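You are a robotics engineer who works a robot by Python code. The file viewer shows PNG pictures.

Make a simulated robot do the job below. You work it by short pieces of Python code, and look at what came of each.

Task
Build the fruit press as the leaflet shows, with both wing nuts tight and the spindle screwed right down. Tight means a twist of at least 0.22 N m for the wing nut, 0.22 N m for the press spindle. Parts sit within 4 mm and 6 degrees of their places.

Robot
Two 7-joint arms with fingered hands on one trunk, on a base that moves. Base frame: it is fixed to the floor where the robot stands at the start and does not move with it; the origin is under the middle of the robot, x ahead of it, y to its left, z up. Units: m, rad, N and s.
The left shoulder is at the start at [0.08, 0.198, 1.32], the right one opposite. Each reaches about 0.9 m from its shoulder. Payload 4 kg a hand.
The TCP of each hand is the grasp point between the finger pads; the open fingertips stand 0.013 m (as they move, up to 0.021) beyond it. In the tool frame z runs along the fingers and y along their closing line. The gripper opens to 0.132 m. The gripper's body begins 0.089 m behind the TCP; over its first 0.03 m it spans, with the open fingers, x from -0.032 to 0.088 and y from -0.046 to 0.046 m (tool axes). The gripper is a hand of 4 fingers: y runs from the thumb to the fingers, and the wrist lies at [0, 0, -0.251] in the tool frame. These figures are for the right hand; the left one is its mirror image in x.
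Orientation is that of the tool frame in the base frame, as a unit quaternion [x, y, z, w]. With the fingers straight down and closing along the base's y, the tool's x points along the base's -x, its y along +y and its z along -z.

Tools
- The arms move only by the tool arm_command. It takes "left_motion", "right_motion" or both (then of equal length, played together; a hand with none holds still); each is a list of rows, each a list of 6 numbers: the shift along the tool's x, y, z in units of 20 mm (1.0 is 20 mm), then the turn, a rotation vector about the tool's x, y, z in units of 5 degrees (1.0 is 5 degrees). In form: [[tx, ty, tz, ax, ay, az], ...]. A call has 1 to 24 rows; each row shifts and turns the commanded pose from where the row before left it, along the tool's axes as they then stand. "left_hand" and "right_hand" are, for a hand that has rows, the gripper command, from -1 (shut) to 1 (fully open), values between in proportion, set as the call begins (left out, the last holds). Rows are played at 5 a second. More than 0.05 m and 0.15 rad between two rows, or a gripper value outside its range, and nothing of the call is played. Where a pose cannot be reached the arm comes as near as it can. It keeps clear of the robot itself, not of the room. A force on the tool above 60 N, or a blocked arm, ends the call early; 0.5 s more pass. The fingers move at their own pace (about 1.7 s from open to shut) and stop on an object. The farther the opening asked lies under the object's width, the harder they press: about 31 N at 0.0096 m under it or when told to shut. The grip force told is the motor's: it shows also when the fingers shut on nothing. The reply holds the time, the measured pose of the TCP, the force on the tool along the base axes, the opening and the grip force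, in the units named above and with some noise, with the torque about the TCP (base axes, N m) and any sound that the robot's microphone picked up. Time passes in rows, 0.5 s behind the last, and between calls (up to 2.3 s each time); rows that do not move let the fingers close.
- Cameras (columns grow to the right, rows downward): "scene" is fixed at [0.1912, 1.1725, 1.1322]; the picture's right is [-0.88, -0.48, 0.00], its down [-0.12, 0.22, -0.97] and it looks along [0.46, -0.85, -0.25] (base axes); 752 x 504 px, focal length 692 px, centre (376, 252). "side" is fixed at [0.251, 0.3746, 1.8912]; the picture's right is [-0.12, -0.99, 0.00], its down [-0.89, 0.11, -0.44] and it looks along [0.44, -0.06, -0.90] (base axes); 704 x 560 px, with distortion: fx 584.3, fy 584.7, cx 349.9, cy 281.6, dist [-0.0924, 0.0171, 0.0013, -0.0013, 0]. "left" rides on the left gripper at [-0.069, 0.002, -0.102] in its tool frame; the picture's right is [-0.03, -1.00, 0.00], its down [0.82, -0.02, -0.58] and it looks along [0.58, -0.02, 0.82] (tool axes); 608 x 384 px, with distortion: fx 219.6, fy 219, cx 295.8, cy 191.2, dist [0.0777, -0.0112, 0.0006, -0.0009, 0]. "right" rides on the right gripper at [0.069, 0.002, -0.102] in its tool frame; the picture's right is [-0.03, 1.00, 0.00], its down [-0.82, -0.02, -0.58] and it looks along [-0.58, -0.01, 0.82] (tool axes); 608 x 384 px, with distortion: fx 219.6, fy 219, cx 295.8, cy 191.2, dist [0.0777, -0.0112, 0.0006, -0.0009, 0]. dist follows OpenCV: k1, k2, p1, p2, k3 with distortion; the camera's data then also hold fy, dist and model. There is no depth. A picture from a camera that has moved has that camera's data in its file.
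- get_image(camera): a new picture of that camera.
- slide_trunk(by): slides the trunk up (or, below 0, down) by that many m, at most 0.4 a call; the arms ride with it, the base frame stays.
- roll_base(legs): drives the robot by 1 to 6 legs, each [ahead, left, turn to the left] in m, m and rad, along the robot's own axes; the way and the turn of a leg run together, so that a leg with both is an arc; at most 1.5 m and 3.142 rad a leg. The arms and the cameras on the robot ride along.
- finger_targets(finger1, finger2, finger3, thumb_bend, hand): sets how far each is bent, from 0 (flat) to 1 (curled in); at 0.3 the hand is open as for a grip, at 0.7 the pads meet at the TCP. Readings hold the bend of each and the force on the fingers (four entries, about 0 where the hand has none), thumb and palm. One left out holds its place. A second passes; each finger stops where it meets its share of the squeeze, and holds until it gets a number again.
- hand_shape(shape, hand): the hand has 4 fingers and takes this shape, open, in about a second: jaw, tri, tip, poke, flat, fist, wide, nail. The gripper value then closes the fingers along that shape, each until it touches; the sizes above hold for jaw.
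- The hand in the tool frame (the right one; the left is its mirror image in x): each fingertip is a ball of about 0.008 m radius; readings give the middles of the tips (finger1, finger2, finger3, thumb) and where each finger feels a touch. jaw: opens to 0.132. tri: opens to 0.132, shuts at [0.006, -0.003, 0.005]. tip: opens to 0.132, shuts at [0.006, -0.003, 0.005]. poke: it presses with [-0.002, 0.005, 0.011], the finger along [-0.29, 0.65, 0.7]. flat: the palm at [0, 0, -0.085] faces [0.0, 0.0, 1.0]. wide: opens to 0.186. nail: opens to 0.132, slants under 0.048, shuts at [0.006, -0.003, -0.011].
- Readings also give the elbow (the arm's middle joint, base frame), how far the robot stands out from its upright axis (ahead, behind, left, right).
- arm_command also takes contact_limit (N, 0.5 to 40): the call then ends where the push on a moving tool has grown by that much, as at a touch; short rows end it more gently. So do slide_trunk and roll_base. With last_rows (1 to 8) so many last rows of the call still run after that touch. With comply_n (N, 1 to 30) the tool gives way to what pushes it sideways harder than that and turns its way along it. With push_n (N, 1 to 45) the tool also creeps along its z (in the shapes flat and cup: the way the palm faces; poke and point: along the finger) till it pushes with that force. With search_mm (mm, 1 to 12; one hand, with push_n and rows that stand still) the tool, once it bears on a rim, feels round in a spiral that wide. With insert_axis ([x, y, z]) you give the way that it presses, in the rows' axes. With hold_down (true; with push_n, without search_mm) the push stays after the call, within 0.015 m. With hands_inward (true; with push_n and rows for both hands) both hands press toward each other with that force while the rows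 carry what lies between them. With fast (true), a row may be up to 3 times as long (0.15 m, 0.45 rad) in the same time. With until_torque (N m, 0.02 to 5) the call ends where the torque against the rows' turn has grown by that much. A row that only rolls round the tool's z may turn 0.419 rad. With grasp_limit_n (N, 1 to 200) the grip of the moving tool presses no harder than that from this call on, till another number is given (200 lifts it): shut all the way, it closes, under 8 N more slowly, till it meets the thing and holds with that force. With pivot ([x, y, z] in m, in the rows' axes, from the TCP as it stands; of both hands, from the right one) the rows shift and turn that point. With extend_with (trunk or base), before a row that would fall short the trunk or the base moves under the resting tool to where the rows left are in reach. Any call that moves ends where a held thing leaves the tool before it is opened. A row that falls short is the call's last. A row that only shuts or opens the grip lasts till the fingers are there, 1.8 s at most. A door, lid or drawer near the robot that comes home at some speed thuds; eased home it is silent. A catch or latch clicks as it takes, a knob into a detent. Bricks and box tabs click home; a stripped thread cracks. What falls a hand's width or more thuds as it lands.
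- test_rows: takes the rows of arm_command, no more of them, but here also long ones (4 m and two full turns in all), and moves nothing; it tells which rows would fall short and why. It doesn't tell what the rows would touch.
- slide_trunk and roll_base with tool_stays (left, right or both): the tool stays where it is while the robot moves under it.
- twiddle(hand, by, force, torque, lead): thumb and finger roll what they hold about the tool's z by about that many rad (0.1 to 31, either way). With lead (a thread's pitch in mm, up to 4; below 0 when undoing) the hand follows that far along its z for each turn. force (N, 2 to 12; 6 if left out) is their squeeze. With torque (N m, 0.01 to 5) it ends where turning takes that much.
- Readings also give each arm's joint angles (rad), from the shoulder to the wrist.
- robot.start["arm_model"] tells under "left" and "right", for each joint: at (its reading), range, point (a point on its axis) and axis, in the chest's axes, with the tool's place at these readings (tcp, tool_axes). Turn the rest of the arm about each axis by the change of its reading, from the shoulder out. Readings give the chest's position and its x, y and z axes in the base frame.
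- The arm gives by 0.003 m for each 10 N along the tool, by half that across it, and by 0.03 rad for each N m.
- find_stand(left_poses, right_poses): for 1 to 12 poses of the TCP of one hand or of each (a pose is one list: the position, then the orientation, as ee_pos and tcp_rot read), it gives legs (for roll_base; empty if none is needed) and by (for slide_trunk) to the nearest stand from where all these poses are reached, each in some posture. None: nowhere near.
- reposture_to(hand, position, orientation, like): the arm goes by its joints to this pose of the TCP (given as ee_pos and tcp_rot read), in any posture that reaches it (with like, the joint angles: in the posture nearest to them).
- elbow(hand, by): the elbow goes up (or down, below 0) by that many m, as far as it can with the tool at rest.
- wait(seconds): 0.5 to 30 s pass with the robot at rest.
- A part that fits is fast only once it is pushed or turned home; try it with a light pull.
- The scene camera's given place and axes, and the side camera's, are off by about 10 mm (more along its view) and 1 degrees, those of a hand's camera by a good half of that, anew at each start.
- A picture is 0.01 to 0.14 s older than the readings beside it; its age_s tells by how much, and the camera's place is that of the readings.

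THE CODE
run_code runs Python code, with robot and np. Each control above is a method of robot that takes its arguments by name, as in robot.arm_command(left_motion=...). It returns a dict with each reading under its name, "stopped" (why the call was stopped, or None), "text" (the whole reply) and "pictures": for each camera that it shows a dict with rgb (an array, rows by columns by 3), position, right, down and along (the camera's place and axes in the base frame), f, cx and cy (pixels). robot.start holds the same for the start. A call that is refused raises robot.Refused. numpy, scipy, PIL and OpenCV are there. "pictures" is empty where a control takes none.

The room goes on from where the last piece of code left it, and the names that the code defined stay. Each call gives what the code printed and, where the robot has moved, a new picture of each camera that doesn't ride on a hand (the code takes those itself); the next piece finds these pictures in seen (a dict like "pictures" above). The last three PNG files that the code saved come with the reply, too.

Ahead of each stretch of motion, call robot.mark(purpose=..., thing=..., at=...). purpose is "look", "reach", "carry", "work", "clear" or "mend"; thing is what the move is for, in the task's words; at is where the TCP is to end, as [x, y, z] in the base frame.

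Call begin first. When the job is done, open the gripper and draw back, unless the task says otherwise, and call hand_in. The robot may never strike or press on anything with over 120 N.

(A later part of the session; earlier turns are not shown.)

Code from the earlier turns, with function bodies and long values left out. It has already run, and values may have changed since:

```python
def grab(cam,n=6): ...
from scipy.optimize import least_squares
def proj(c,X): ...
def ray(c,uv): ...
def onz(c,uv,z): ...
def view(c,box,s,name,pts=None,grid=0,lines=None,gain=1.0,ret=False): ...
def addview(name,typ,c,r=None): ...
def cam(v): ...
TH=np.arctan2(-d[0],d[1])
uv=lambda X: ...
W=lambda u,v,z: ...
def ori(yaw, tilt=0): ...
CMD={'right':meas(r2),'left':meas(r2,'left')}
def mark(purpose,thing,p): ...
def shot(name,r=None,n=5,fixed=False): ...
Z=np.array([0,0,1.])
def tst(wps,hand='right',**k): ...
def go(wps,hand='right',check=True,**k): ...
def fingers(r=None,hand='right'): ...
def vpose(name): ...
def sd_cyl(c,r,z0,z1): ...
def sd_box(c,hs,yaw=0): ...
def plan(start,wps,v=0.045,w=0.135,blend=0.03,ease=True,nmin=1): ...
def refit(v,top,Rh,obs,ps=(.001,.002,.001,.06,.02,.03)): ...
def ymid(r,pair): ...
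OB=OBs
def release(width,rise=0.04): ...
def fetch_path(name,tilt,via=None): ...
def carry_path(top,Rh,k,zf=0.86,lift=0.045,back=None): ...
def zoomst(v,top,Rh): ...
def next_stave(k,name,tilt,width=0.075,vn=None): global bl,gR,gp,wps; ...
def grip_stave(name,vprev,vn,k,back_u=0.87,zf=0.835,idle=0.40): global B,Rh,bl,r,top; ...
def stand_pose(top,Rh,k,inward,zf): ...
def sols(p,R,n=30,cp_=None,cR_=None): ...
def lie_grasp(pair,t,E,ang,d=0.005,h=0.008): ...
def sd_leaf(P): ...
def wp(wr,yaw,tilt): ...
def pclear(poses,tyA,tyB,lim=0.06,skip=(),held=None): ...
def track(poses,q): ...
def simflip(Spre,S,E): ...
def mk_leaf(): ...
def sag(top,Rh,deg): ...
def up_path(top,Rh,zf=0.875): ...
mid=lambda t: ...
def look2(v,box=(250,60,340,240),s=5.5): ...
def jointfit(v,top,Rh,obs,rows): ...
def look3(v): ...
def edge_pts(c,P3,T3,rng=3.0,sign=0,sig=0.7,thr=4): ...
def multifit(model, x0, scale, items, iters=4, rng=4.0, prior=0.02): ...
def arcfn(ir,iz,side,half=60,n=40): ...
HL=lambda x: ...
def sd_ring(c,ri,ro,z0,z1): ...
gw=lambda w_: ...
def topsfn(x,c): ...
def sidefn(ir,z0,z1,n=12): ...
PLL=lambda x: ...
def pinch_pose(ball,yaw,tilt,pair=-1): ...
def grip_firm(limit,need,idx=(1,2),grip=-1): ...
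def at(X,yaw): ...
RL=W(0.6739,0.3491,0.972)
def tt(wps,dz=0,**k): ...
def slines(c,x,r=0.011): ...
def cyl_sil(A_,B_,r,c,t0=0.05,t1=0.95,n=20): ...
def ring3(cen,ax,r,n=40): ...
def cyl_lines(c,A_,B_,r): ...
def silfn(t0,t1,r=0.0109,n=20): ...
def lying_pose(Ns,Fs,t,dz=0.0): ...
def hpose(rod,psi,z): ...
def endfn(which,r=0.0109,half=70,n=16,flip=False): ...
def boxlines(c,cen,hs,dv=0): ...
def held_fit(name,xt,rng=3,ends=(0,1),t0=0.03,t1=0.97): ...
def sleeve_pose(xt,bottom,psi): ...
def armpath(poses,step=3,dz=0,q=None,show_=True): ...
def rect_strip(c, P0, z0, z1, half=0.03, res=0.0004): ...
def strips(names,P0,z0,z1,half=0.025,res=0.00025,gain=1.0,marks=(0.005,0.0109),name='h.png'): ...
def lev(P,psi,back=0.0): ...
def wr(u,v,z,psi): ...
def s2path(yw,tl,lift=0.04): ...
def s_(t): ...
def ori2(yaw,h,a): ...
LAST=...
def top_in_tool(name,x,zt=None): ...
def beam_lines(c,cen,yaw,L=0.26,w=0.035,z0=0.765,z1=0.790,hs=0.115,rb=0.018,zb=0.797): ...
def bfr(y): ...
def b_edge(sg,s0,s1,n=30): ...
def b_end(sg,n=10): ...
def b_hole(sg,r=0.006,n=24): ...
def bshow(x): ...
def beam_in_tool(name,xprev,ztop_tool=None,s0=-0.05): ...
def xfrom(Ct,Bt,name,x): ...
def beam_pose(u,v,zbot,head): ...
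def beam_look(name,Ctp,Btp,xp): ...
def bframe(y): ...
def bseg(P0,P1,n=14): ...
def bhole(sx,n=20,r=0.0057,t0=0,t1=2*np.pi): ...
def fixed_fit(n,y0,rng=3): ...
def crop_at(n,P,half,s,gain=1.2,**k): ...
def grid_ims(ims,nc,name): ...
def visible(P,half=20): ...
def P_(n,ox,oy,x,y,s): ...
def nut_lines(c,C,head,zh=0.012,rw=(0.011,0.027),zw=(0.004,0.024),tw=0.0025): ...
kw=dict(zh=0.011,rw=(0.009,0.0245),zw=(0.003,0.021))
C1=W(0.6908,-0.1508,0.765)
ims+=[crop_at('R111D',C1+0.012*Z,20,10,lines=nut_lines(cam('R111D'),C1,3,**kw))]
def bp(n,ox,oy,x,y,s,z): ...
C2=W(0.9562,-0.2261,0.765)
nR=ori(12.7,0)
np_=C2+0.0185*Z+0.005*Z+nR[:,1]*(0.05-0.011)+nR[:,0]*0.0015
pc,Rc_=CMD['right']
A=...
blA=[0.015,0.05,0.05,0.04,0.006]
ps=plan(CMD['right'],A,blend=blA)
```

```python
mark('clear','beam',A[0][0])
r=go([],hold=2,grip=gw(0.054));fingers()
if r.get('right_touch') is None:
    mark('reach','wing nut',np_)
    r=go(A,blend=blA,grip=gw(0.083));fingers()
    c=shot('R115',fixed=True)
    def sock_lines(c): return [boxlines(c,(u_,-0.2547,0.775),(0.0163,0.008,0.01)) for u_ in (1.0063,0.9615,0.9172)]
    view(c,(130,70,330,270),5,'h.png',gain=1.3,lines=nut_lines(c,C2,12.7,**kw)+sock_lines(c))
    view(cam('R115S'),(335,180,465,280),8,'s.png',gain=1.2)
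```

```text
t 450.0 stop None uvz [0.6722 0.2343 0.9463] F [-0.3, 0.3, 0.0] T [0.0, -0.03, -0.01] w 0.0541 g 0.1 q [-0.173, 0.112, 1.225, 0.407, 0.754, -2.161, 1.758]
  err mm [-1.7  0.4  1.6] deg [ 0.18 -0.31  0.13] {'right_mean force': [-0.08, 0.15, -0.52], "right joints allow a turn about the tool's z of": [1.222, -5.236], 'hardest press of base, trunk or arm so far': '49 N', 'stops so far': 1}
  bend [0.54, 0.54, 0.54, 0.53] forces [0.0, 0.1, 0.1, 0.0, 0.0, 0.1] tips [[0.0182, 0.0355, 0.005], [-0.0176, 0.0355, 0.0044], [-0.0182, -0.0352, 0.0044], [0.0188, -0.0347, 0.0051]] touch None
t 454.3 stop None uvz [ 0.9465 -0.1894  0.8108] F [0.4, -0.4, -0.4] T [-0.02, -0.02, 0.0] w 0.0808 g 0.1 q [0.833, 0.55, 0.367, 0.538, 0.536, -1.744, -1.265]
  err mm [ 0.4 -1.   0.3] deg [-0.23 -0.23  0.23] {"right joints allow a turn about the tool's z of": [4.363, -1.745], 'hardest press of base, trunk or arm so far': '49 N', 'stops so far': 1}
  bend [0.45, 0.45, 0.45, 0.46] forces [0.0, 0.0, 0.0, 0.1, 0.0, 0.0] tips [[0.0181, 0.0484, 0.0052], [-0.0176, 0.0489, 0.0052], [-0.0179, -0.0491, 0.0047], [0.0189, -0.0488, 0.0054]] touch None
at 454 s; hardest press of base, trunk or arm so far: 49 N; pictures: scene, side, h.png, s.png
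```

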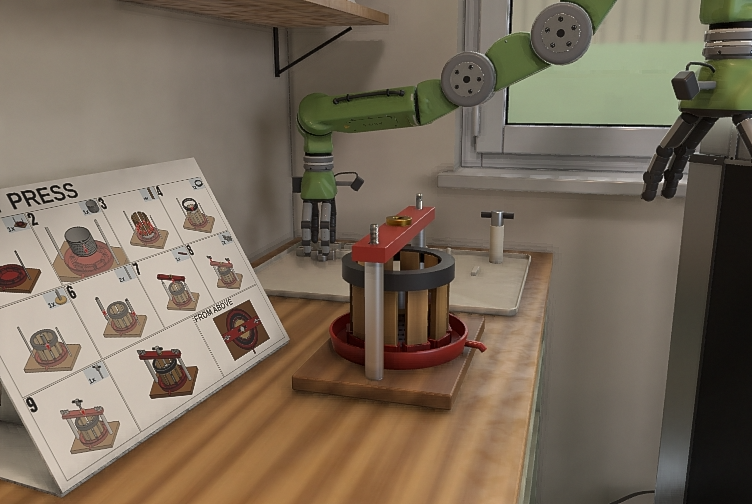

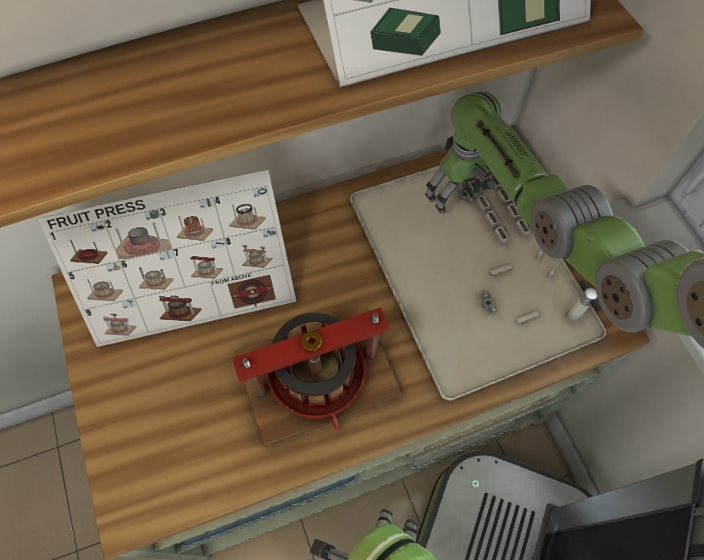

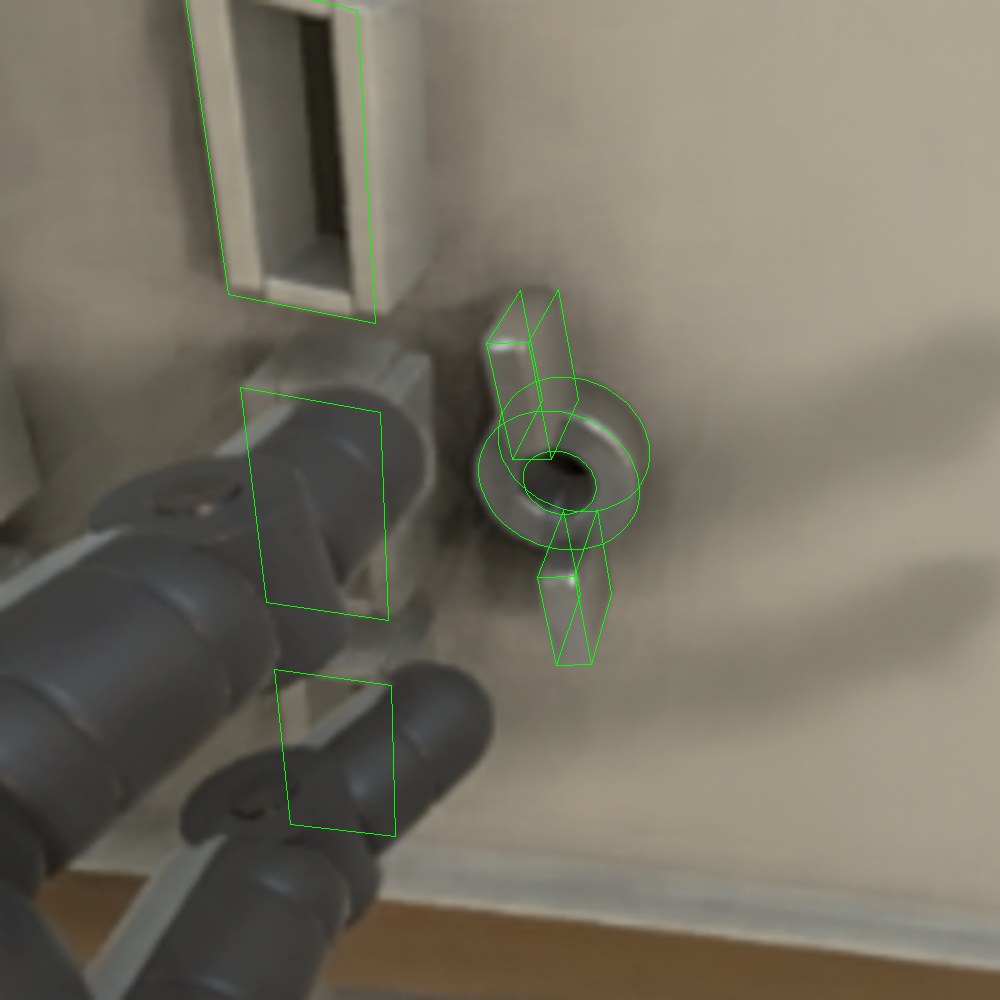

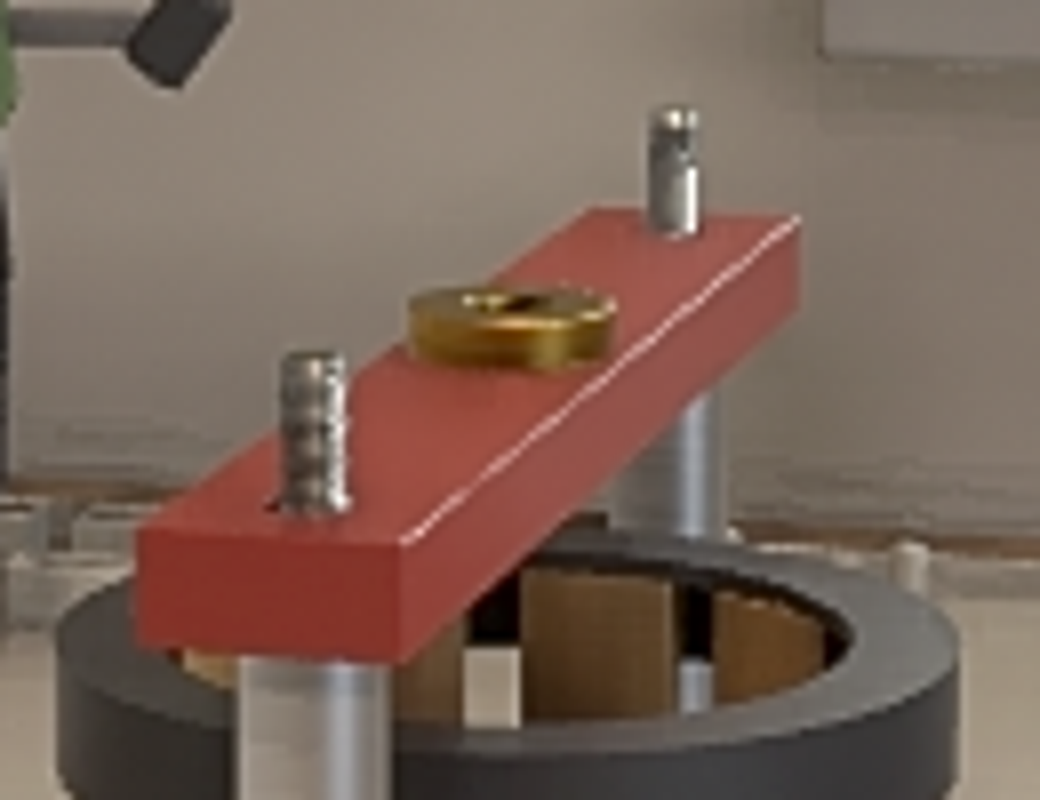

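```python
p,R=vpose('R115');c=cam('R115')
print('A3 corners',bp('R115',130,70,386,316,5,0.785),bp('R115',130,70,368,10,5,0.785),'A2 far corner',bp('R115',130,70,397,612,5,0.785),'A2 near bottom corner',bp('R115',130,70,431,358,5,0.765),bp('R115',130,70,397,342,5,0.765))
print('nut in tool',R.T@(C2+0.021*Z-p))
# ball centres as the camera sees them
for nm,(x_,y_) in (('thumb',(352,460)),('f3',(433,720))):
    d=ray(c,(130+x_/5-0.5,70+y_/5-0.5));d=np.ravel(d);o=R.T@(c['position']-p);dt=R.T@d;X=o+dt*(0.005-o[2])/dt[2];print(nm,X.round(4),uv(p+R@X))
for k_,u_ in (('hA1',1.0063),('hA2',0.9612),('hA3',0.9165)): OB[k_]=sd_box((u_,-0.2540,0.775),(0.0160,0.0084,0.01))
Rv=R
for dy in (0.0,0.001,0.002,0.003):
  for dx in (-0.001,0,0.001):
    print(dy,dx,[ [ (o[0],o[1]) for o in pclear([(np.r_[(p+dy*R[:,1]+dx*R[:,0])[:2],zb+0.005],R)],0.0488,0.0488,lim=0.004)] for zb in (0.792,0.789)])
```

```text
A3 corners [ 0.9324 -0.2455  0.785 ] [ 0.9006 -0.2457  0.785 ] A2 far corner [ 0.9761 -0.2456  0.785 ] A2 near bottom corner [ 0.9463 -0.2463  0.765 ] [ 0.9449 -0.2508  0.765 ]
nut in tool [-0.001  -0.0367  0.0258]
thumb [ 0.019 -0.049  0.005] [ 0.9393 -0.2424  0.8067]
f3 [-0.0174 -0.049   0.005 ] [ 0.9748 -0.2344  0.8069]
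0.0 -0.001 [[(1.0, 'hA2'), (3.3, 'nut2'), (3.9, 'hA3')], [(-1.2, 'hA2'), (2.0, 'nut2'), (2.3, 'hA3')]]
0.0 0 [[(1.3, 'hA2'), (3.1, 'hA3'), (3.3, 'nut2')], [(-0.7, 'hA2'), (1.5, 'hA3'), (2.0, 'nut2')]]
0.0 0.001 [[(1.8, 'hA2'), (2.4, 'hA3'), (3.3, 'nut2')], [(-0.1, 'hA2'), (0.6, 'hA3'), (2.0, 'nut2')]]
0.001 -0.001 [[(1.5, 'hA2'), (2.5, 'nut2')], [(-0.5, 'hA2'), (1.1, 'nut2'), (2.6, 'hA3')]]
0.001 0 [[(1.9, 'hA2'), (2.5, 'nut2'), (3.3, 'hA3')], [(-0.0, 'hA2'), (1.1, 'nut2'), (1.7, 'hA3')]]
0.001 0.001 [[(2.3, 'hA2'), (2.5, 'nut2'), (2.6, 'hA3')], [(0.5, 'hA2'), (0.8, 'hA3'), (1.1, 'nut2')]]
0.002 -0.001 [[(1.7, 'nut2'), (2.1, 'hA2')], [(0.2, 'nut2'), (0.3, 'hA2'), (2.9, 'hA3')]]
0.002 0 [[(1.7, 'nut2'), (2.5, 'hA2'), (3.6, 'hA3')], [(0.2, 'nut2'), (0.7, 'hA2'), (2.0, 'hA3')]]
0.002 0.001 [[(1.7, 'nut2'), (2.9, 'hA2'), (2.9, 'hA3')], [(0.2, 'nut2'), (1.2, 'hA2'), (1.2, 'hA3')]]
0.003 -0.001 [[(1.0, 'nut2'), (2.8, 'hA2')], [(-0.7, 'nut2'), (1.1, 'hA2'), (3.2, 'hA3')]]
0.003 0 [[(1.0, 'nut2'), (3.1, 'hA2'), (3.9, 'hA3')], [(-0.7, 'nut2'), (1.5, 'hA2'), (2.4, 'hA3')]]
0.003 0.001 [[(1.0, 'nut2'), (3.3, 'hA3'), (3.5, 'hA2')], [(-0.7, 'nut2'), (1.6, 'hA3'), (2.0, 'hA2')]]
at 454 s; hardest press of base, trunk or arm so far: 49 N; pictures: none, as the robot has not moved
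```

```python
pc,Rc_=CMD['right'];zb0=(p+R@np.array([0,-0.049,0.005]))[2];print(zb0)
hx=R[:,0]*[1,1,0];hy=R[:,1]*[1,1,0]
wp=lambda dx,dy,zb:(pc+dx*hx+dy*hy+(zb-zb0)*Z,Rc_)
r=go([wp(0.0003,0.0026,0.797),wp(0.0003,0.0027,0.7912),wp(0,0.010,0.7845),wp(-0.0015,0.017,0.7812)],v=0.006,blend=0.002,contact_limit=2);fingers()
c=shot('R116')
view(c,(130,70,380,300),4,'h.png',gain=1.3,lines=sock_lines(c))
```

```text
0.8068022286643535
t 456.0 stop stopped in row 6 (right hand): the force on the tool changed by as much as was asked; the commanded pose now lies on the row's line, as far along as the tool got uvz [ 0.9457 -0.1845  0.7954] F [0.4, -0.1, 0.0] T [-0.01, -0.01, -0.01] w 0.0809 g 0.0 q [0.822, 0.569, 0.318, 0.539, 0.518, -1.703, -1.272]
  err mm [0.6 0.6 0.1] deg [-0.12 -0.34  0.12] {"right joints allow a turn about the tool's z of": [4.363, -1.745], 'hardest press of base, trunk or arm so far': '49 N', 'stops so far': 1}
  bend [0.45, 0.45, 0.45, 0.46] forces [0.1, 0.1, 0.1, 0.0, 0.0, 0.0] tips [[0.0181, 0.0484, 0.0052], [-0.0176, 0.0489, 0.0052], [-0.0183, -0.0501, 0.0049], [0.0189, -0.0498, 0.0047]] touch None
at 456 s; hardest press of base, trunk or arm so far: 49 N; pictures: scene, side, h.png
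```

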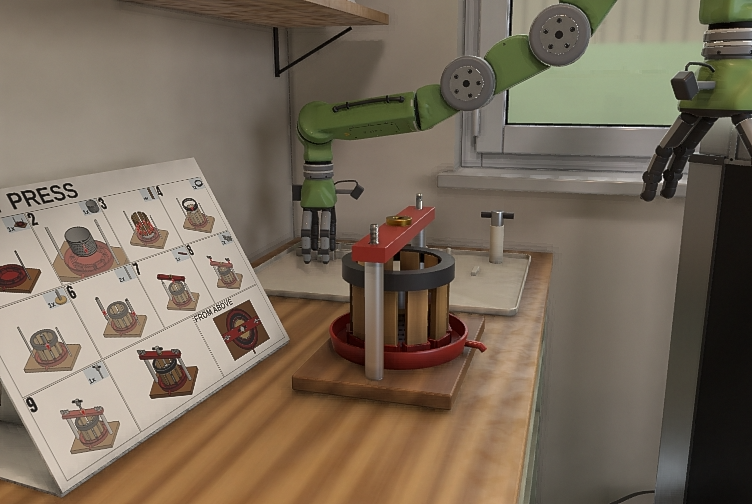

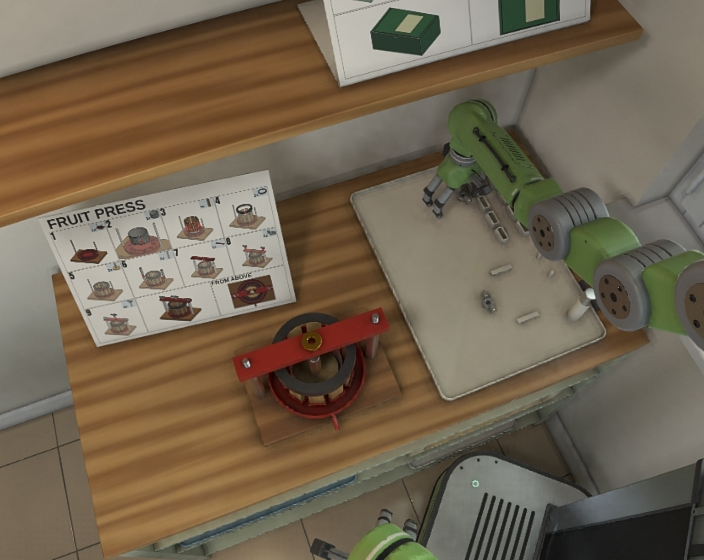

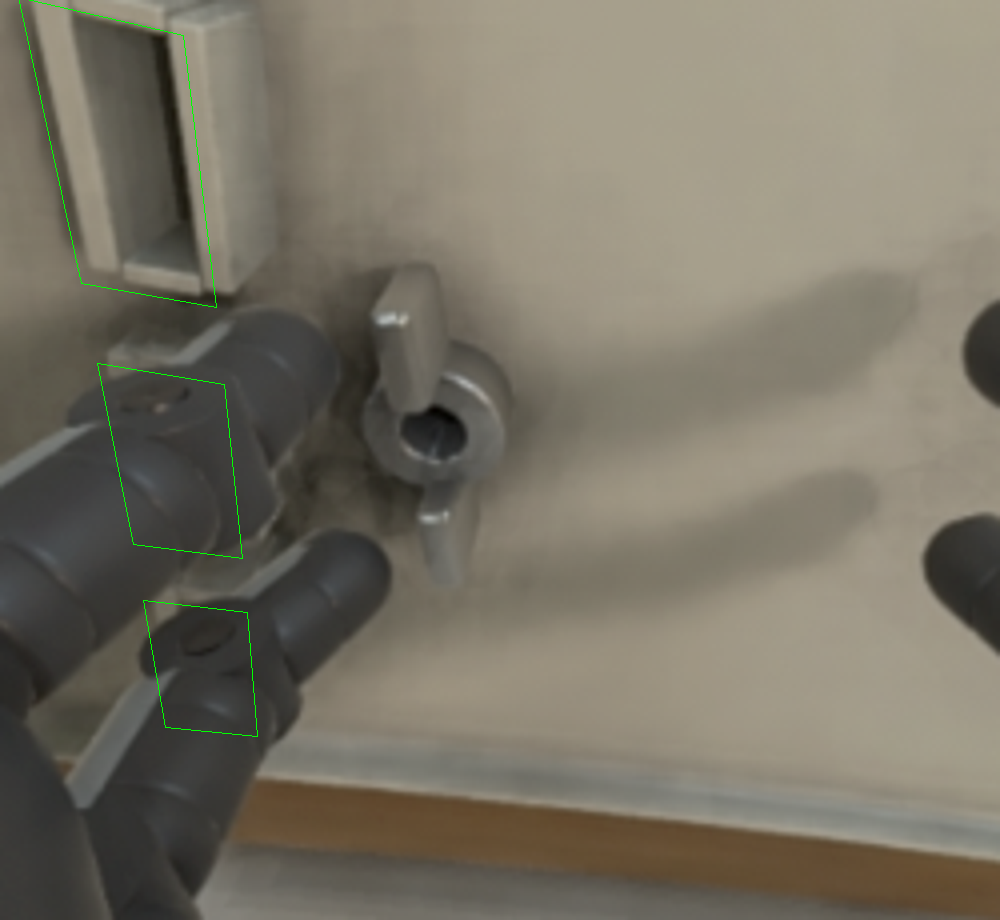

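```python
def nut_fit(name,C,head,rng=3,zfree=False,items=None):
    # params: cx,cy,cz,yaw
    def fr(y): a=np.array([np.cos(y[3]),np.sin(y[3]),0]);return y[:3],a,np.cross(Z,a)
    def arc(r_,z_,side,half,n=24,skip=22):
        def mk(x,c):
            d=c['position'][:2]-x[:2];a0=np.arctan2(d[1],d[0])+(0 if side=='near' else np.pi);t=a0+np.radians(np.linspace(-half,half,n))
            t=t[np.abs(np.sin(t-x[3]))>np.sin(np.radians(skip))]
            return lambda y:(np.c_[y[0]+r_*np.cos(t),y[1]+r_*np.sin(t),np.full(len(t),y[2]+z_)],np.c_[-np.sin(t),np.cos(t),0*t])
        return mk
    def wedge(s,t_,z_=0.021,n=8):
        def mk(x,c):
            def g(y):
                C_,a,b=fr(y);return C_+s*np.linspace(0.012,0.023,n)[:,None]*a+t_*b+z_*Z,np.tile(a,(n,1))
            return g
        return mk
    it=items or [(arc(0.011,0.011,'far',100),1),(arc(0.0052,0.011,'far',130,skip=0),1),(arc(0.011,0,'near',80),0.7)]+[(wedge(s,t_),0.7) for s in (1,-1) for t_ in (0.0024,-0.0024)]
    y=multifit(None,np.r_[C,TH+np.radians(head)],[.002,.002,0.002 if zfree else 1e-5,.05],[(name,f,w_) for f,w_ in it],rng=rng,prior=0.1)
    p,R=vpose(name);hd=np.degrees(y[3]-TH);ty=np.degrees(np.arctan2(-uv(R[:,0])[1],-uv(R[:,0])[0]))
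    print('nut',uv(y[:3]).round(4),round(hd,1),'base in tool',(R.T@(y[:3]-p)).round(4),'tool yaw',round(ty,1));return y[:3],hd
hub=np.ravel(onz(c,(130+434/4-0.5,70+433/4-0.5),0.776));print(uv(hub))
C2b,h2b=nut_fit('R116',np.r_[hub[:2],0.765],12.7)
view(c,(130,70,330,270),5,'h.png',gain=1.3,lines=nut_lines(c,C2b,h2b,**kw))
```

```text
[ 0.9536 -0.2196  0.776 ]
[('R116', 14, 0.17), ('R116', 23, 0.33), ('R116', 11, 0.18), ('R116', 0, None), ('R116', 5, 0.66), ('R116', 8, 0.42), ('R116', 4, 1.14)]
nut [ 0.9533 -0.2195  0.765 ] 16.3 base in tool [-0.0001 -0.0354  0.0306] tool yaw 12.8
at 456 s; hardest press of base, trunk or arm so far: 49 N; pictures: h.png
```

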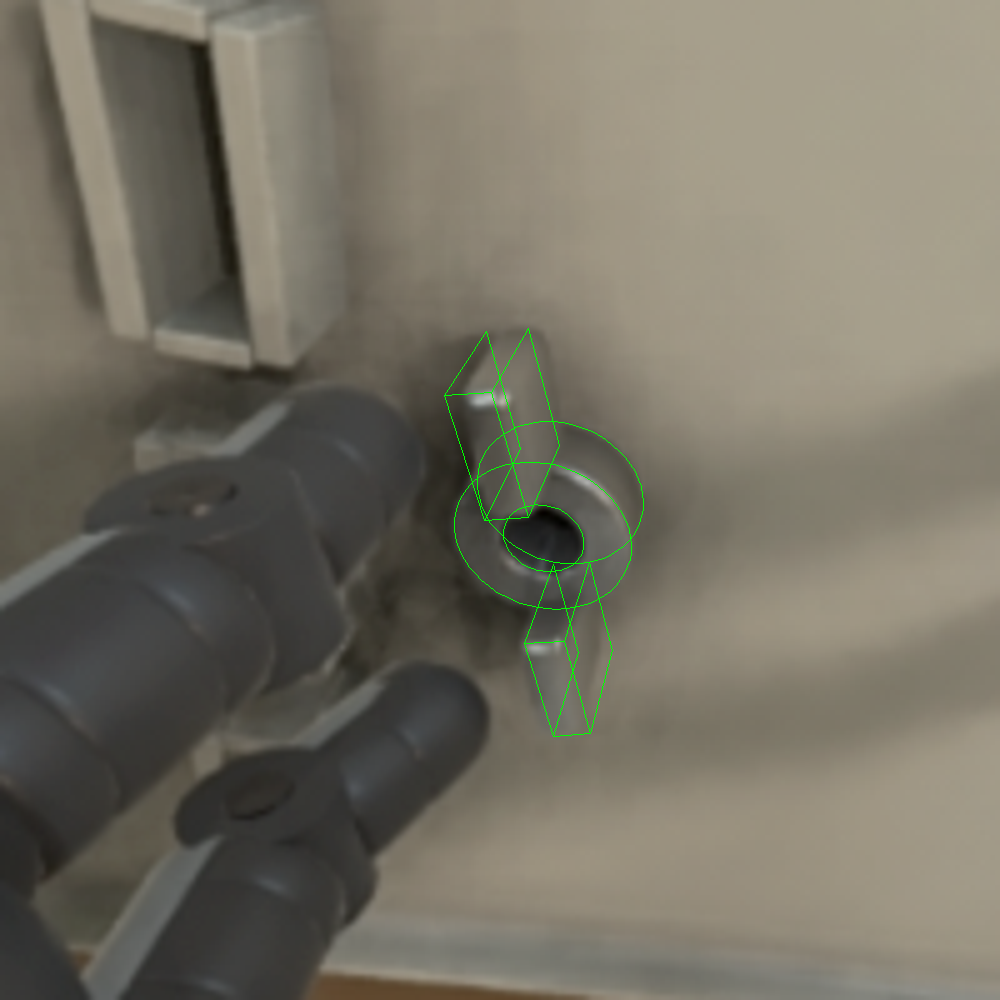

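```python
p,R=vpose('R116');pc,Rc_=CMD['right'];zb0=(p+R@np.array([0,-0.049,0.005]))[2];print(zb0)
r=go([wp(-0.0005,0.0035,0.7815)],v=0.006,contact_limit=3);fingers()
r=go([],hold=2,grip=gw(0.016));fingers()
c=shot('R117')
view(c,(200,90,400,290),5,'h.png',gain=1.3)
```

```text
0.7906734896965881
t 457.9 stop None uvz [ 0.9442 -0.1814  0.7856] F [-0.9, 0.3, -0.7] T [-0.04, 0.01, 0.0] w 0.0809 g 0.1 q [0.817, 0.585, 0.286, 0.525, 0.501, -1.665, -1.283]
  err mm [-0.7  0.2 -0.5] deg [-0.12 -0.23  0.12] {"right joints allow a turn about the tool's z of": [4.363, -1.745], 'hardest press of base, trunk or arm so far': '49 N', 'stops so far': 1}
  bend [0.45, 0.45, 0.45, 0.46] forces [0.0, 0.0, 0.1, 0.0, 0.1, 0.1] tips [[0.0181, 0.0484, 0.0052], [-0.0176, 0.0489, 0.0052], [-0.0183, -0.0501, 0.0049], [0.0189, -0.0498, 0.0047]] touch None
t 458.8 stop None uvz [ 0.9446 -0.1814  0.786 ] F [-0.2, -0.2, -0.4] T [-0.04, -0.01, -0.01] w 0.0371 g 0.0 q [0.817, 0.585, 0.286, 0.525, 0.501, -1.663, -1.283]
  err mm [-0.3  0.3 -0.1] deg [-0.12 -0.34  0.12] {'right_mean force': [0.09, -0.15, -0.01], "right joints allow a turn about the tool's z of": [4.363, -1.745], 'hardest press of base, trunk or arm so far': '49 N', 'stops so far': 1}
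  bend [0.58, 0.59, 0.58, 0.59] forces [0.1, 0.1, 0.1, 0.1, 0.2, 0.0] tips [[0.0176, 0.0278, 0.005], [-0.0189, 0.0273, 0.0048], [-0.0181, -0.0278, 0.0047], [0.0192, -0.0264, 0.0052]] touch None
at 459 s; hardest press of base, trunk or arm so far: 49 N; pictures: scene, side, h.png
```

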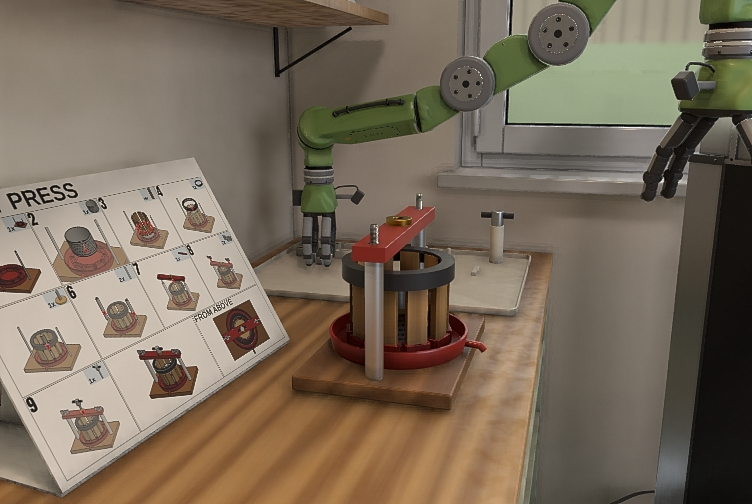

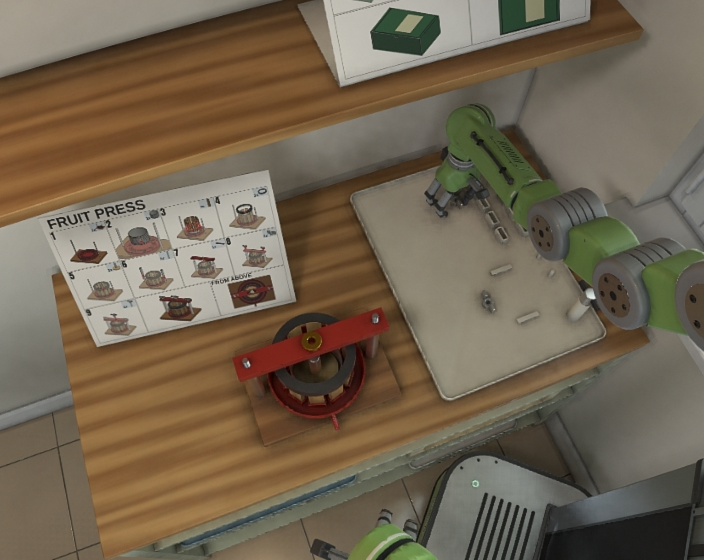

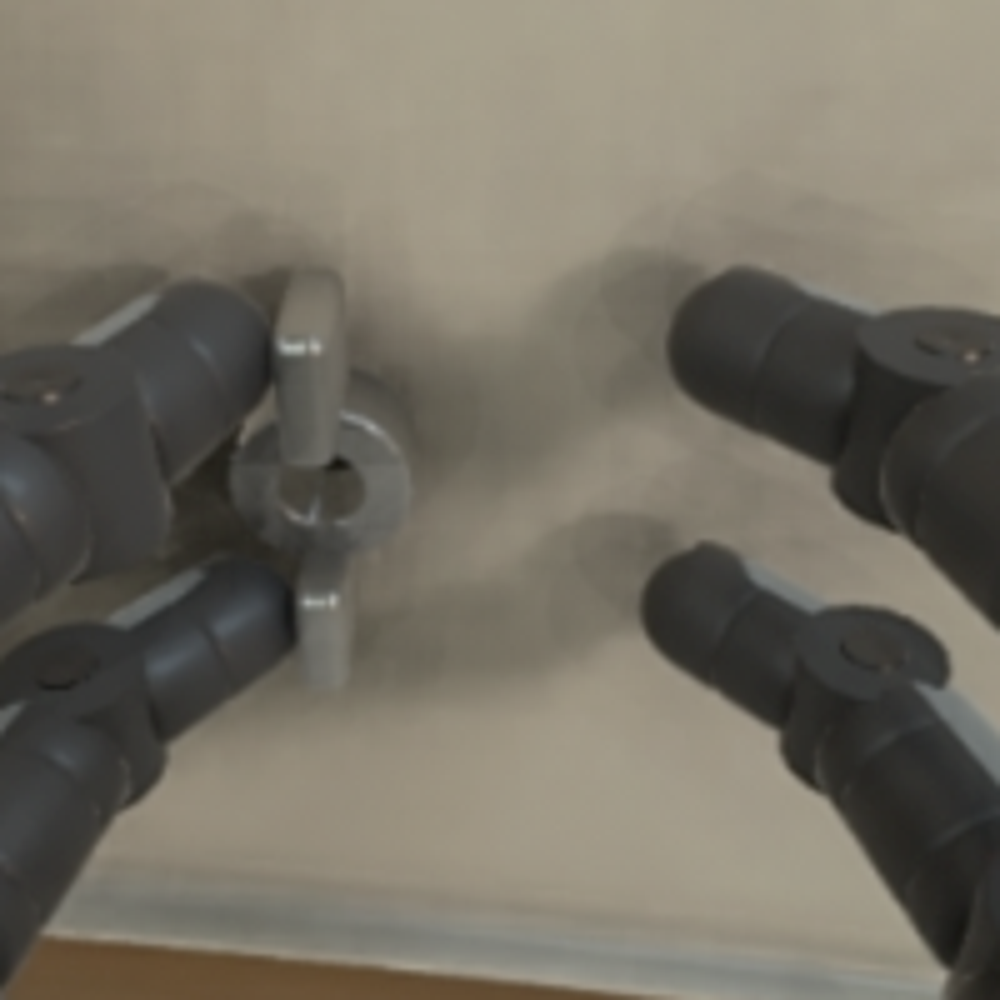

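```python
r=go([],hold=3,grip=gw(0.011));fingers()
c=shot('R118');p,R=vpose('R118')
Cg=p+R@np.array([0.0005,-0.003,0.021]);Cg[2]=0.765
C2c,h2c=nut_fit('R118',Cg,12.7,rng=5)
view(c,(220,110,380,260),6,'h.png',gain=1.3,lines=nut_lines(c,C2c,h2c,**kw))
```

```text
t 459.9 stop None uvz [ 0.9445 -0.1813  0.7857] F [0.4, -0.6, -0.5] T [-0.02, 0.02, -0.04] w 0.0107 g 7.3 q [0.817, 0.585, 0.286, 0.525, 0.501, -1.663, -1.283]
  err mm [-0.4  0.3 -0.4] deg [-0.12 -0.34  0.12] {'right_mean force': [0.06, -0.2, 0.12], "right joints allow a turn about the tool's z of": [4.363, -1.745], 'hardest press of base, trunk or arm so far': '49 N', 'stops so far': 1}
  bend [0.71, 0.71, 0.7, 0.67] forces [8.1, 8.1, 8.5, 0.0, 7.9, 0.0] tips [[0.0191, 0.0076, 0.0032], [-0.0183, 0.0079, 0.003], [-0.0185, -0.0078, 0.0034], [0.0189, -0.0085, 0.0024]] touch [[0.0181, 0.0016, 0.0036], [-0.019, 0.0028, 0.0026], [-0.0179, -0.0026, 0.0029], [0.0192, -0.0036, 0.0026]]
[('R118', 7, 0.4), ('R118', 8, 0.86), ('R118', 1, 0.23), ('R118', 7, 0.48), ('R118', 7, 0.51), ('R118', 6, 1.07), ('R118', 8, 0.42)]
nut [ 0.9415 -0.183   0.765 ] 13.5 base in tool [ 0.0039 -0.0006  0.0219] tool yaw 12.8
at 460 s; hardest press of base, trunk or arm so far: 49 N; pictures: scene, side, h.png
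```

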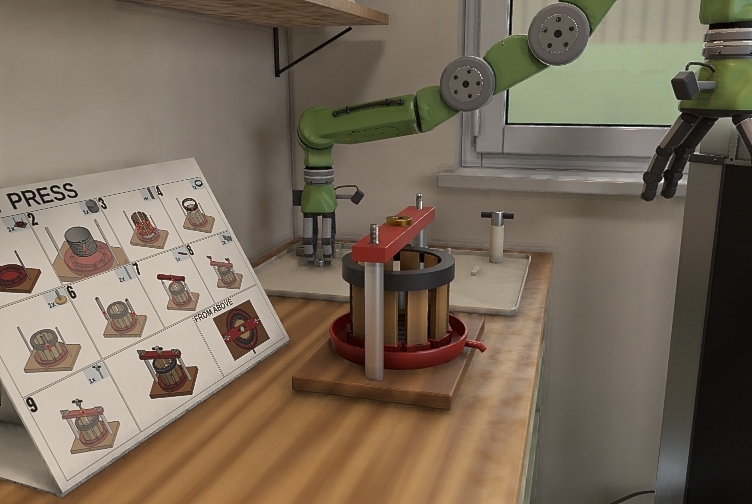

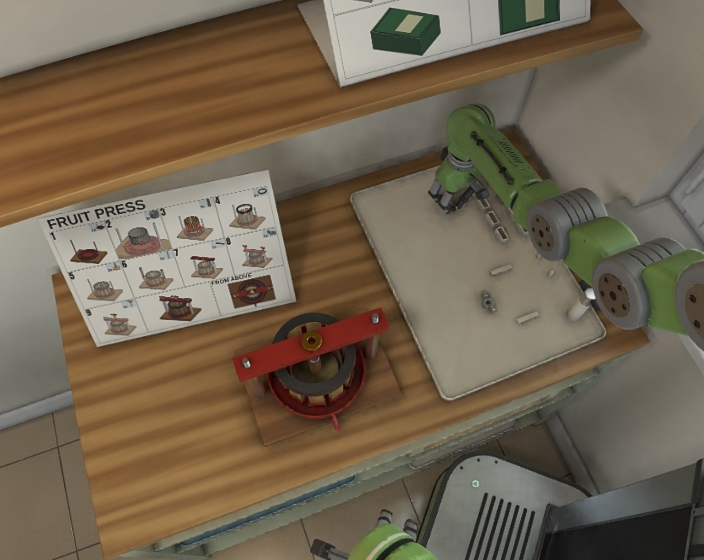

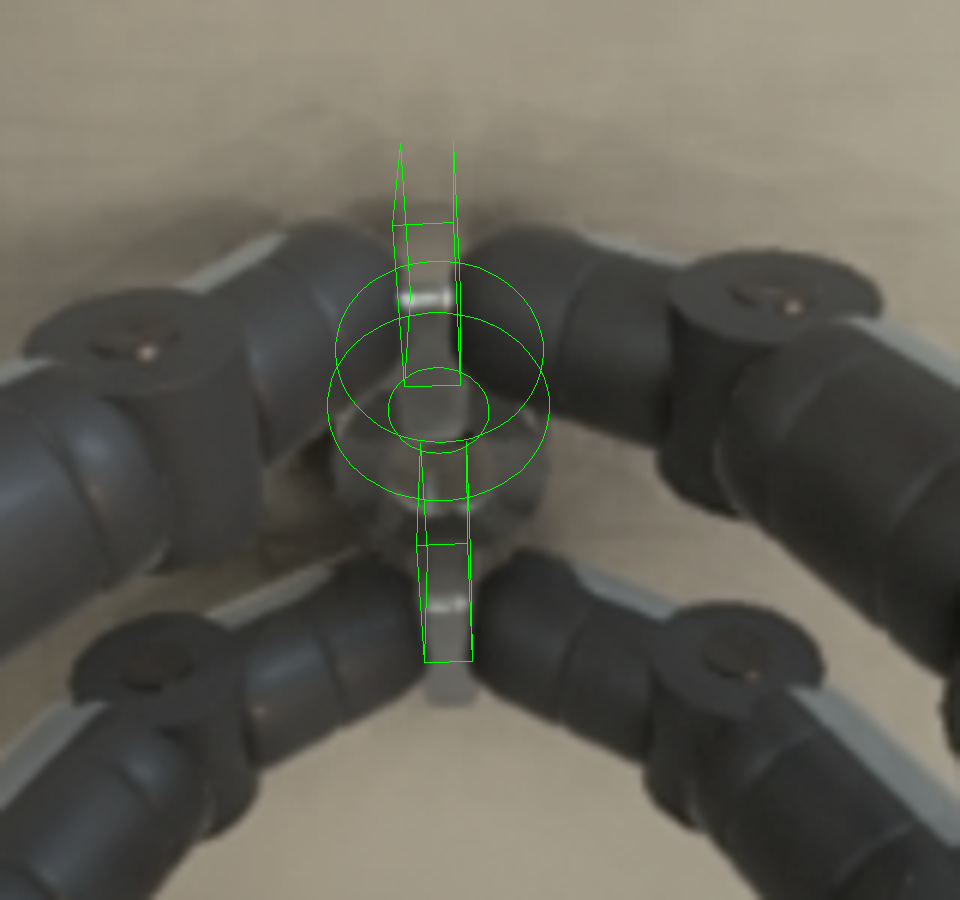

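```python
def wings_fit(name,pts,ox,oy,s,xs=(0.0240,0.009,-0.0095,-0.0245)):
    c=cam(name);p,R=vpose(name);obs=np.array([(ox+a/s-0.5,oy+b/s-0.5) for a,b in pts])
    def f(y): 
        a=np.array([np.cos(y[3]),np.sin(y[3]),0]);return (proj(c,p+(y[:3]+np.array(xs)[:,None]*a)@R.T)-obs).ravel()
    so=least_squares(f,np.zeros(4));print('wing-top centre in tool',so.x[:3].round(4),'yaw',np.degrees(so.x[3]).round(1),'res',so.fun.round(1));return so.x
w=wings_fit('R118',[(425,298),(433,438),(447,604),(451,705)],220,110,6)
w5=wings_fit('R115',[(508,343),(533,459),(558,578),(574,664)],130,70,5)
p,R=vpose('R118');Cn=p+R@(w[:3]+[0,0,0.021]);print(uv(Cn))
view(c,(220,110,380,260),6,'h.png',gain=1.5,lines=nut_lines(c,Cn,12.8,**kw))
```

```text
wing-top centre in tool [-0.0022 -0.0007  0.0006] yaw -1.2 res [-0.1 -0.3  0.3  0.9 -0.4 -0.9  0.2  0.3]
wing-top centre in tool [-0.0006 -0.0365  0.0255] yaw 0.1 res [ 0.1  0.2 -0.1 -0.3 -0.1  0.1  0.1  0.1]
[ 0.9474 -0.1817  0.7654]
at 460 s; hardest press of base, trunk or arm so far: 49 N; pictures: h.png
```

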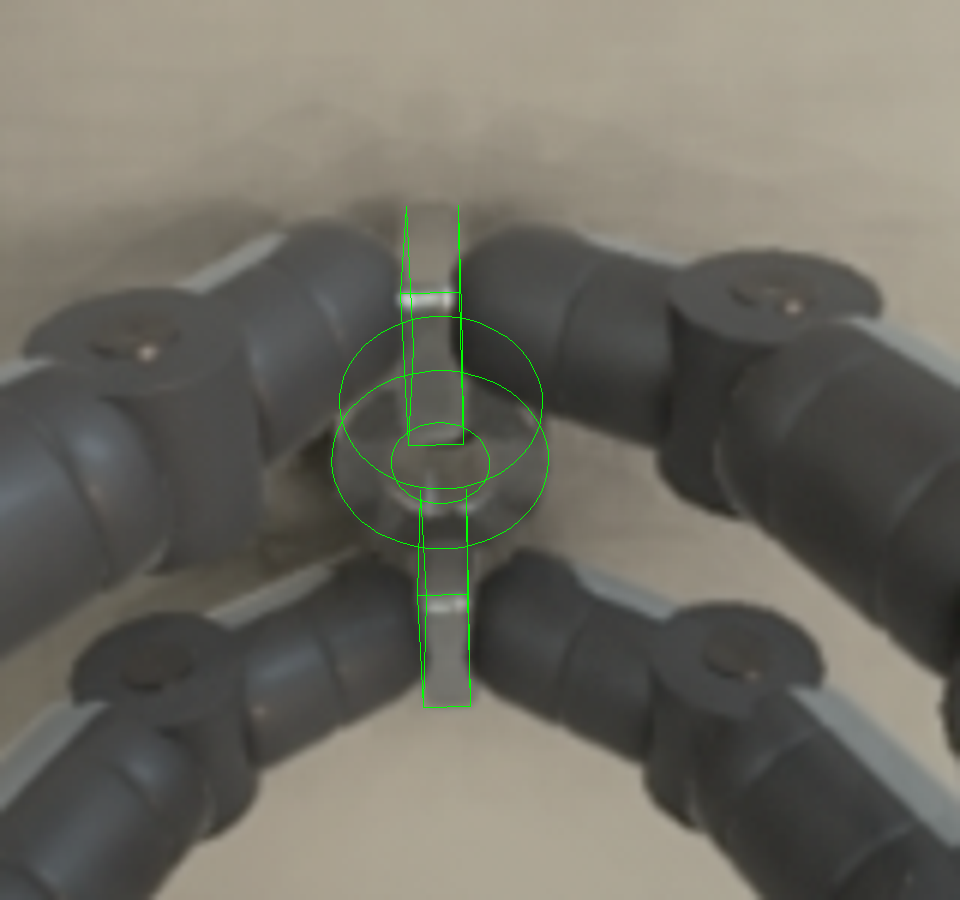

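```python
OB.pop('nut2',None)
nb=np.array([-0.003,-0.0005,0.021]);nm_=[[nb[0]+s,0,0.012,0.011] for s in (-0.014,0,0.014)]
RLa=W(0.6725,0.3508,0.972);RRa=W(0.6706,0.1209,0.972)
def npose(P,yaw,nb_=None):
    R=ori(yaw,0);return P-R@(nb if nb_ is None else nb_),R
pc,Rc_=CMD['right']
e=npose(RLa+0.007*Z,178)
B=[(pc+0.035*Z,Rc_),(W(0.87,-0.10,0.855),ori(45,0)),(W(0.775,0.02,0.93),ori(90,0)),(W(0.765,0.16,1.005),ori(130,0)),(W(0.715,0.32,1.025),ori(170,0)),(e[0]+0.014*Z,e[1]),e];bl=[0.012,0.05,0.05,0.05,0.02,0.005]
ps=plan(CMD['right'],B,blend=bl);print(len(ps),tst(B+[(e[0]-0.03*Z,e[1])],blend=bl+[0]));o=pclear(ps[2:-3],0.008,0.008,lim=0.04,held=nm_);print(o)
assert o[0][0]>12
mark('carry','wing nut',e[0]-0.009*Z)
r=go(B,blend=bl);fingers()
c=shot('R119',fixed=True);addview('R119D','side',grab('side',10)[0],LAST)
strips(['R119S','R119D'],RL,0.93,1.02,half=0.04,res=0.0002,marks=(0.005,0.011),name='s.png')
view(c,(150,60,450,330),4,'h.png',gain=1.3)
```

```text
26 None
[(32.8, 'rodL', 'held', 1.0)]
t 461.4 stop stopped in row 6 (right hand): the held thing left the tool; the commanded pose is now the measured one uvz [ 0.9121 -0.1468  0.8361] F [0.1, 0.0, -0.1] T [-0.01, -0.01, 0.0] w 0.0111 g 0.0 q [0.744, 0.284, 0.606, 0.73, 0.642, -1.969, -1.307]
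  err mm [0. 0. 0.] deg [0. 0. 0.] {"right joints allow a turn about the tool's z of": [4.363, -1.745], 'hardest press of base, trunk or arm so far': '49 N', 'stops so far': 1}
  bend [0.67, 0.67, 0.67, 0.67] forces [0.1, 0.0, 0.1, 0.1, 0.1, 0.1] tips [[0.0179, 0.0123, 0.0045], [-0.0175, 0.0144, 0.0054], [-0.0176, -0.0131, 0.0044], [0.0177, -0.0129, 0.0057]] touch None
at 461 s; hardest press of base, trunk or arm so far: 49 N; pictures: scene, side, s.png, h.png
```

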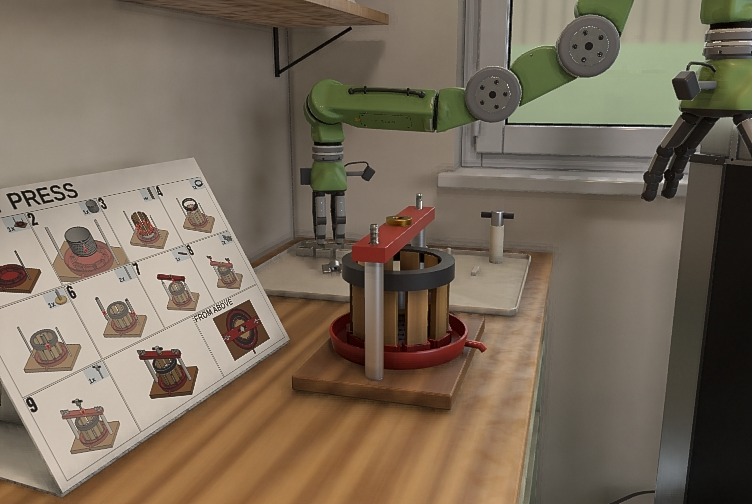

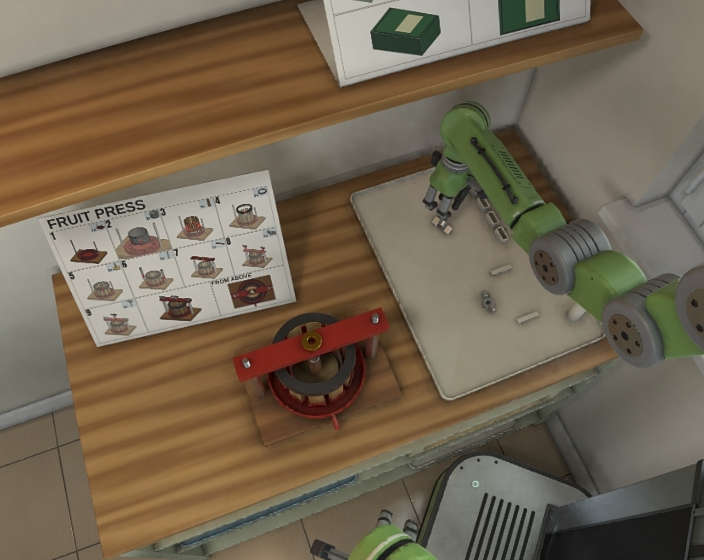

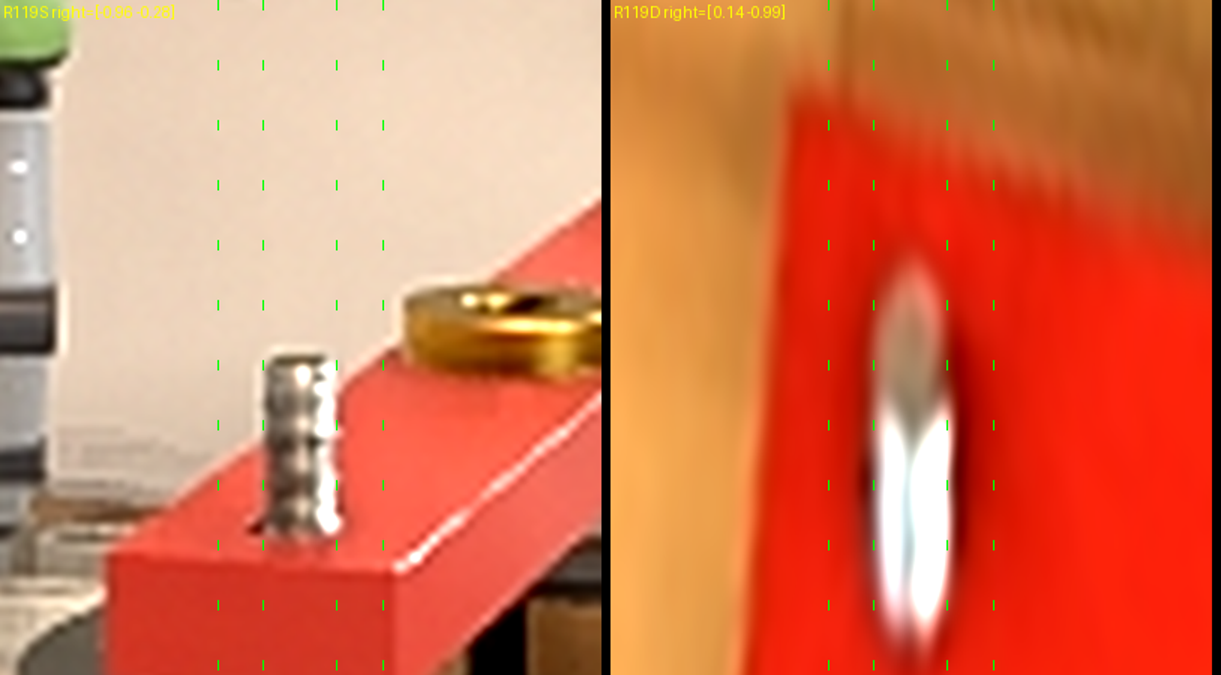

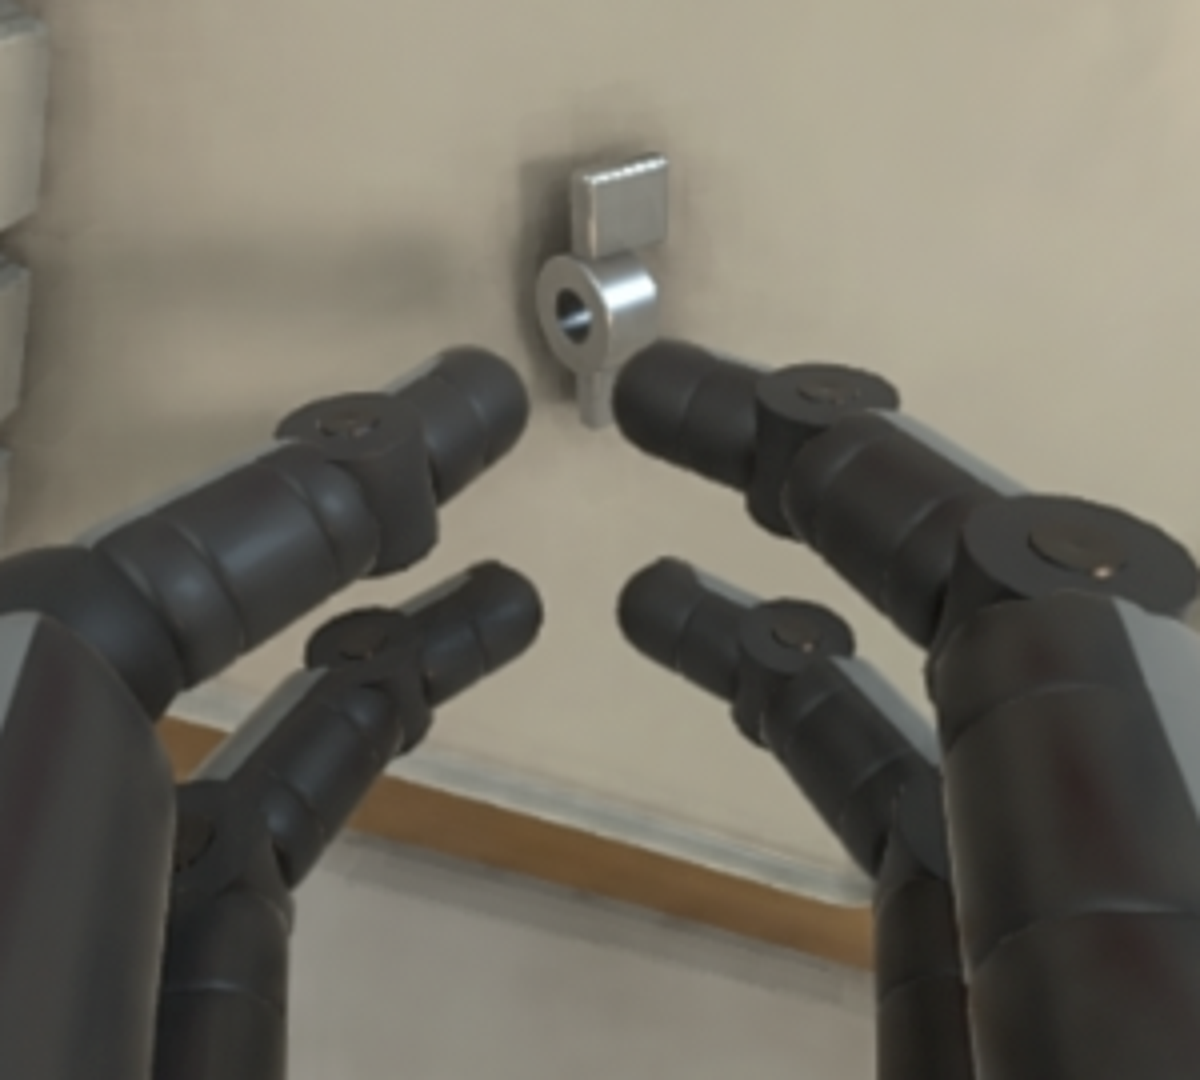

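```python
c=shot('R120',n=8,fixed=True)
p,R=vpose('R120');print(uv(p),np.degrees(np.arctan2(-uv(R[:,0])[1],-uv(R[:,0])[0])))
Pg=np.ravel(onz(c,(150+600/4,60+305/4),0.776));print(uv(Pg))
grid_ims([crop_at('R120',Pg,45,8,grid=10),crop_at('R120S',Pg,18,20,grid=10),crop_at('R120D',Pg,18,20,grid=10)],3,'h.png')
```

```text
[ 0.9119 -0.1463  0.8366] 26.625272978630008
[ 0.9011 -0.1467  0.776 ]
at 461 s; hardest press of base, trunk or arm so far: 49 N; pictures: none, as the robot has not moved
```

View h.png

```text
The path h.png is not an absolute path, it should start with `/`. Maybe you meant /h.png?
```

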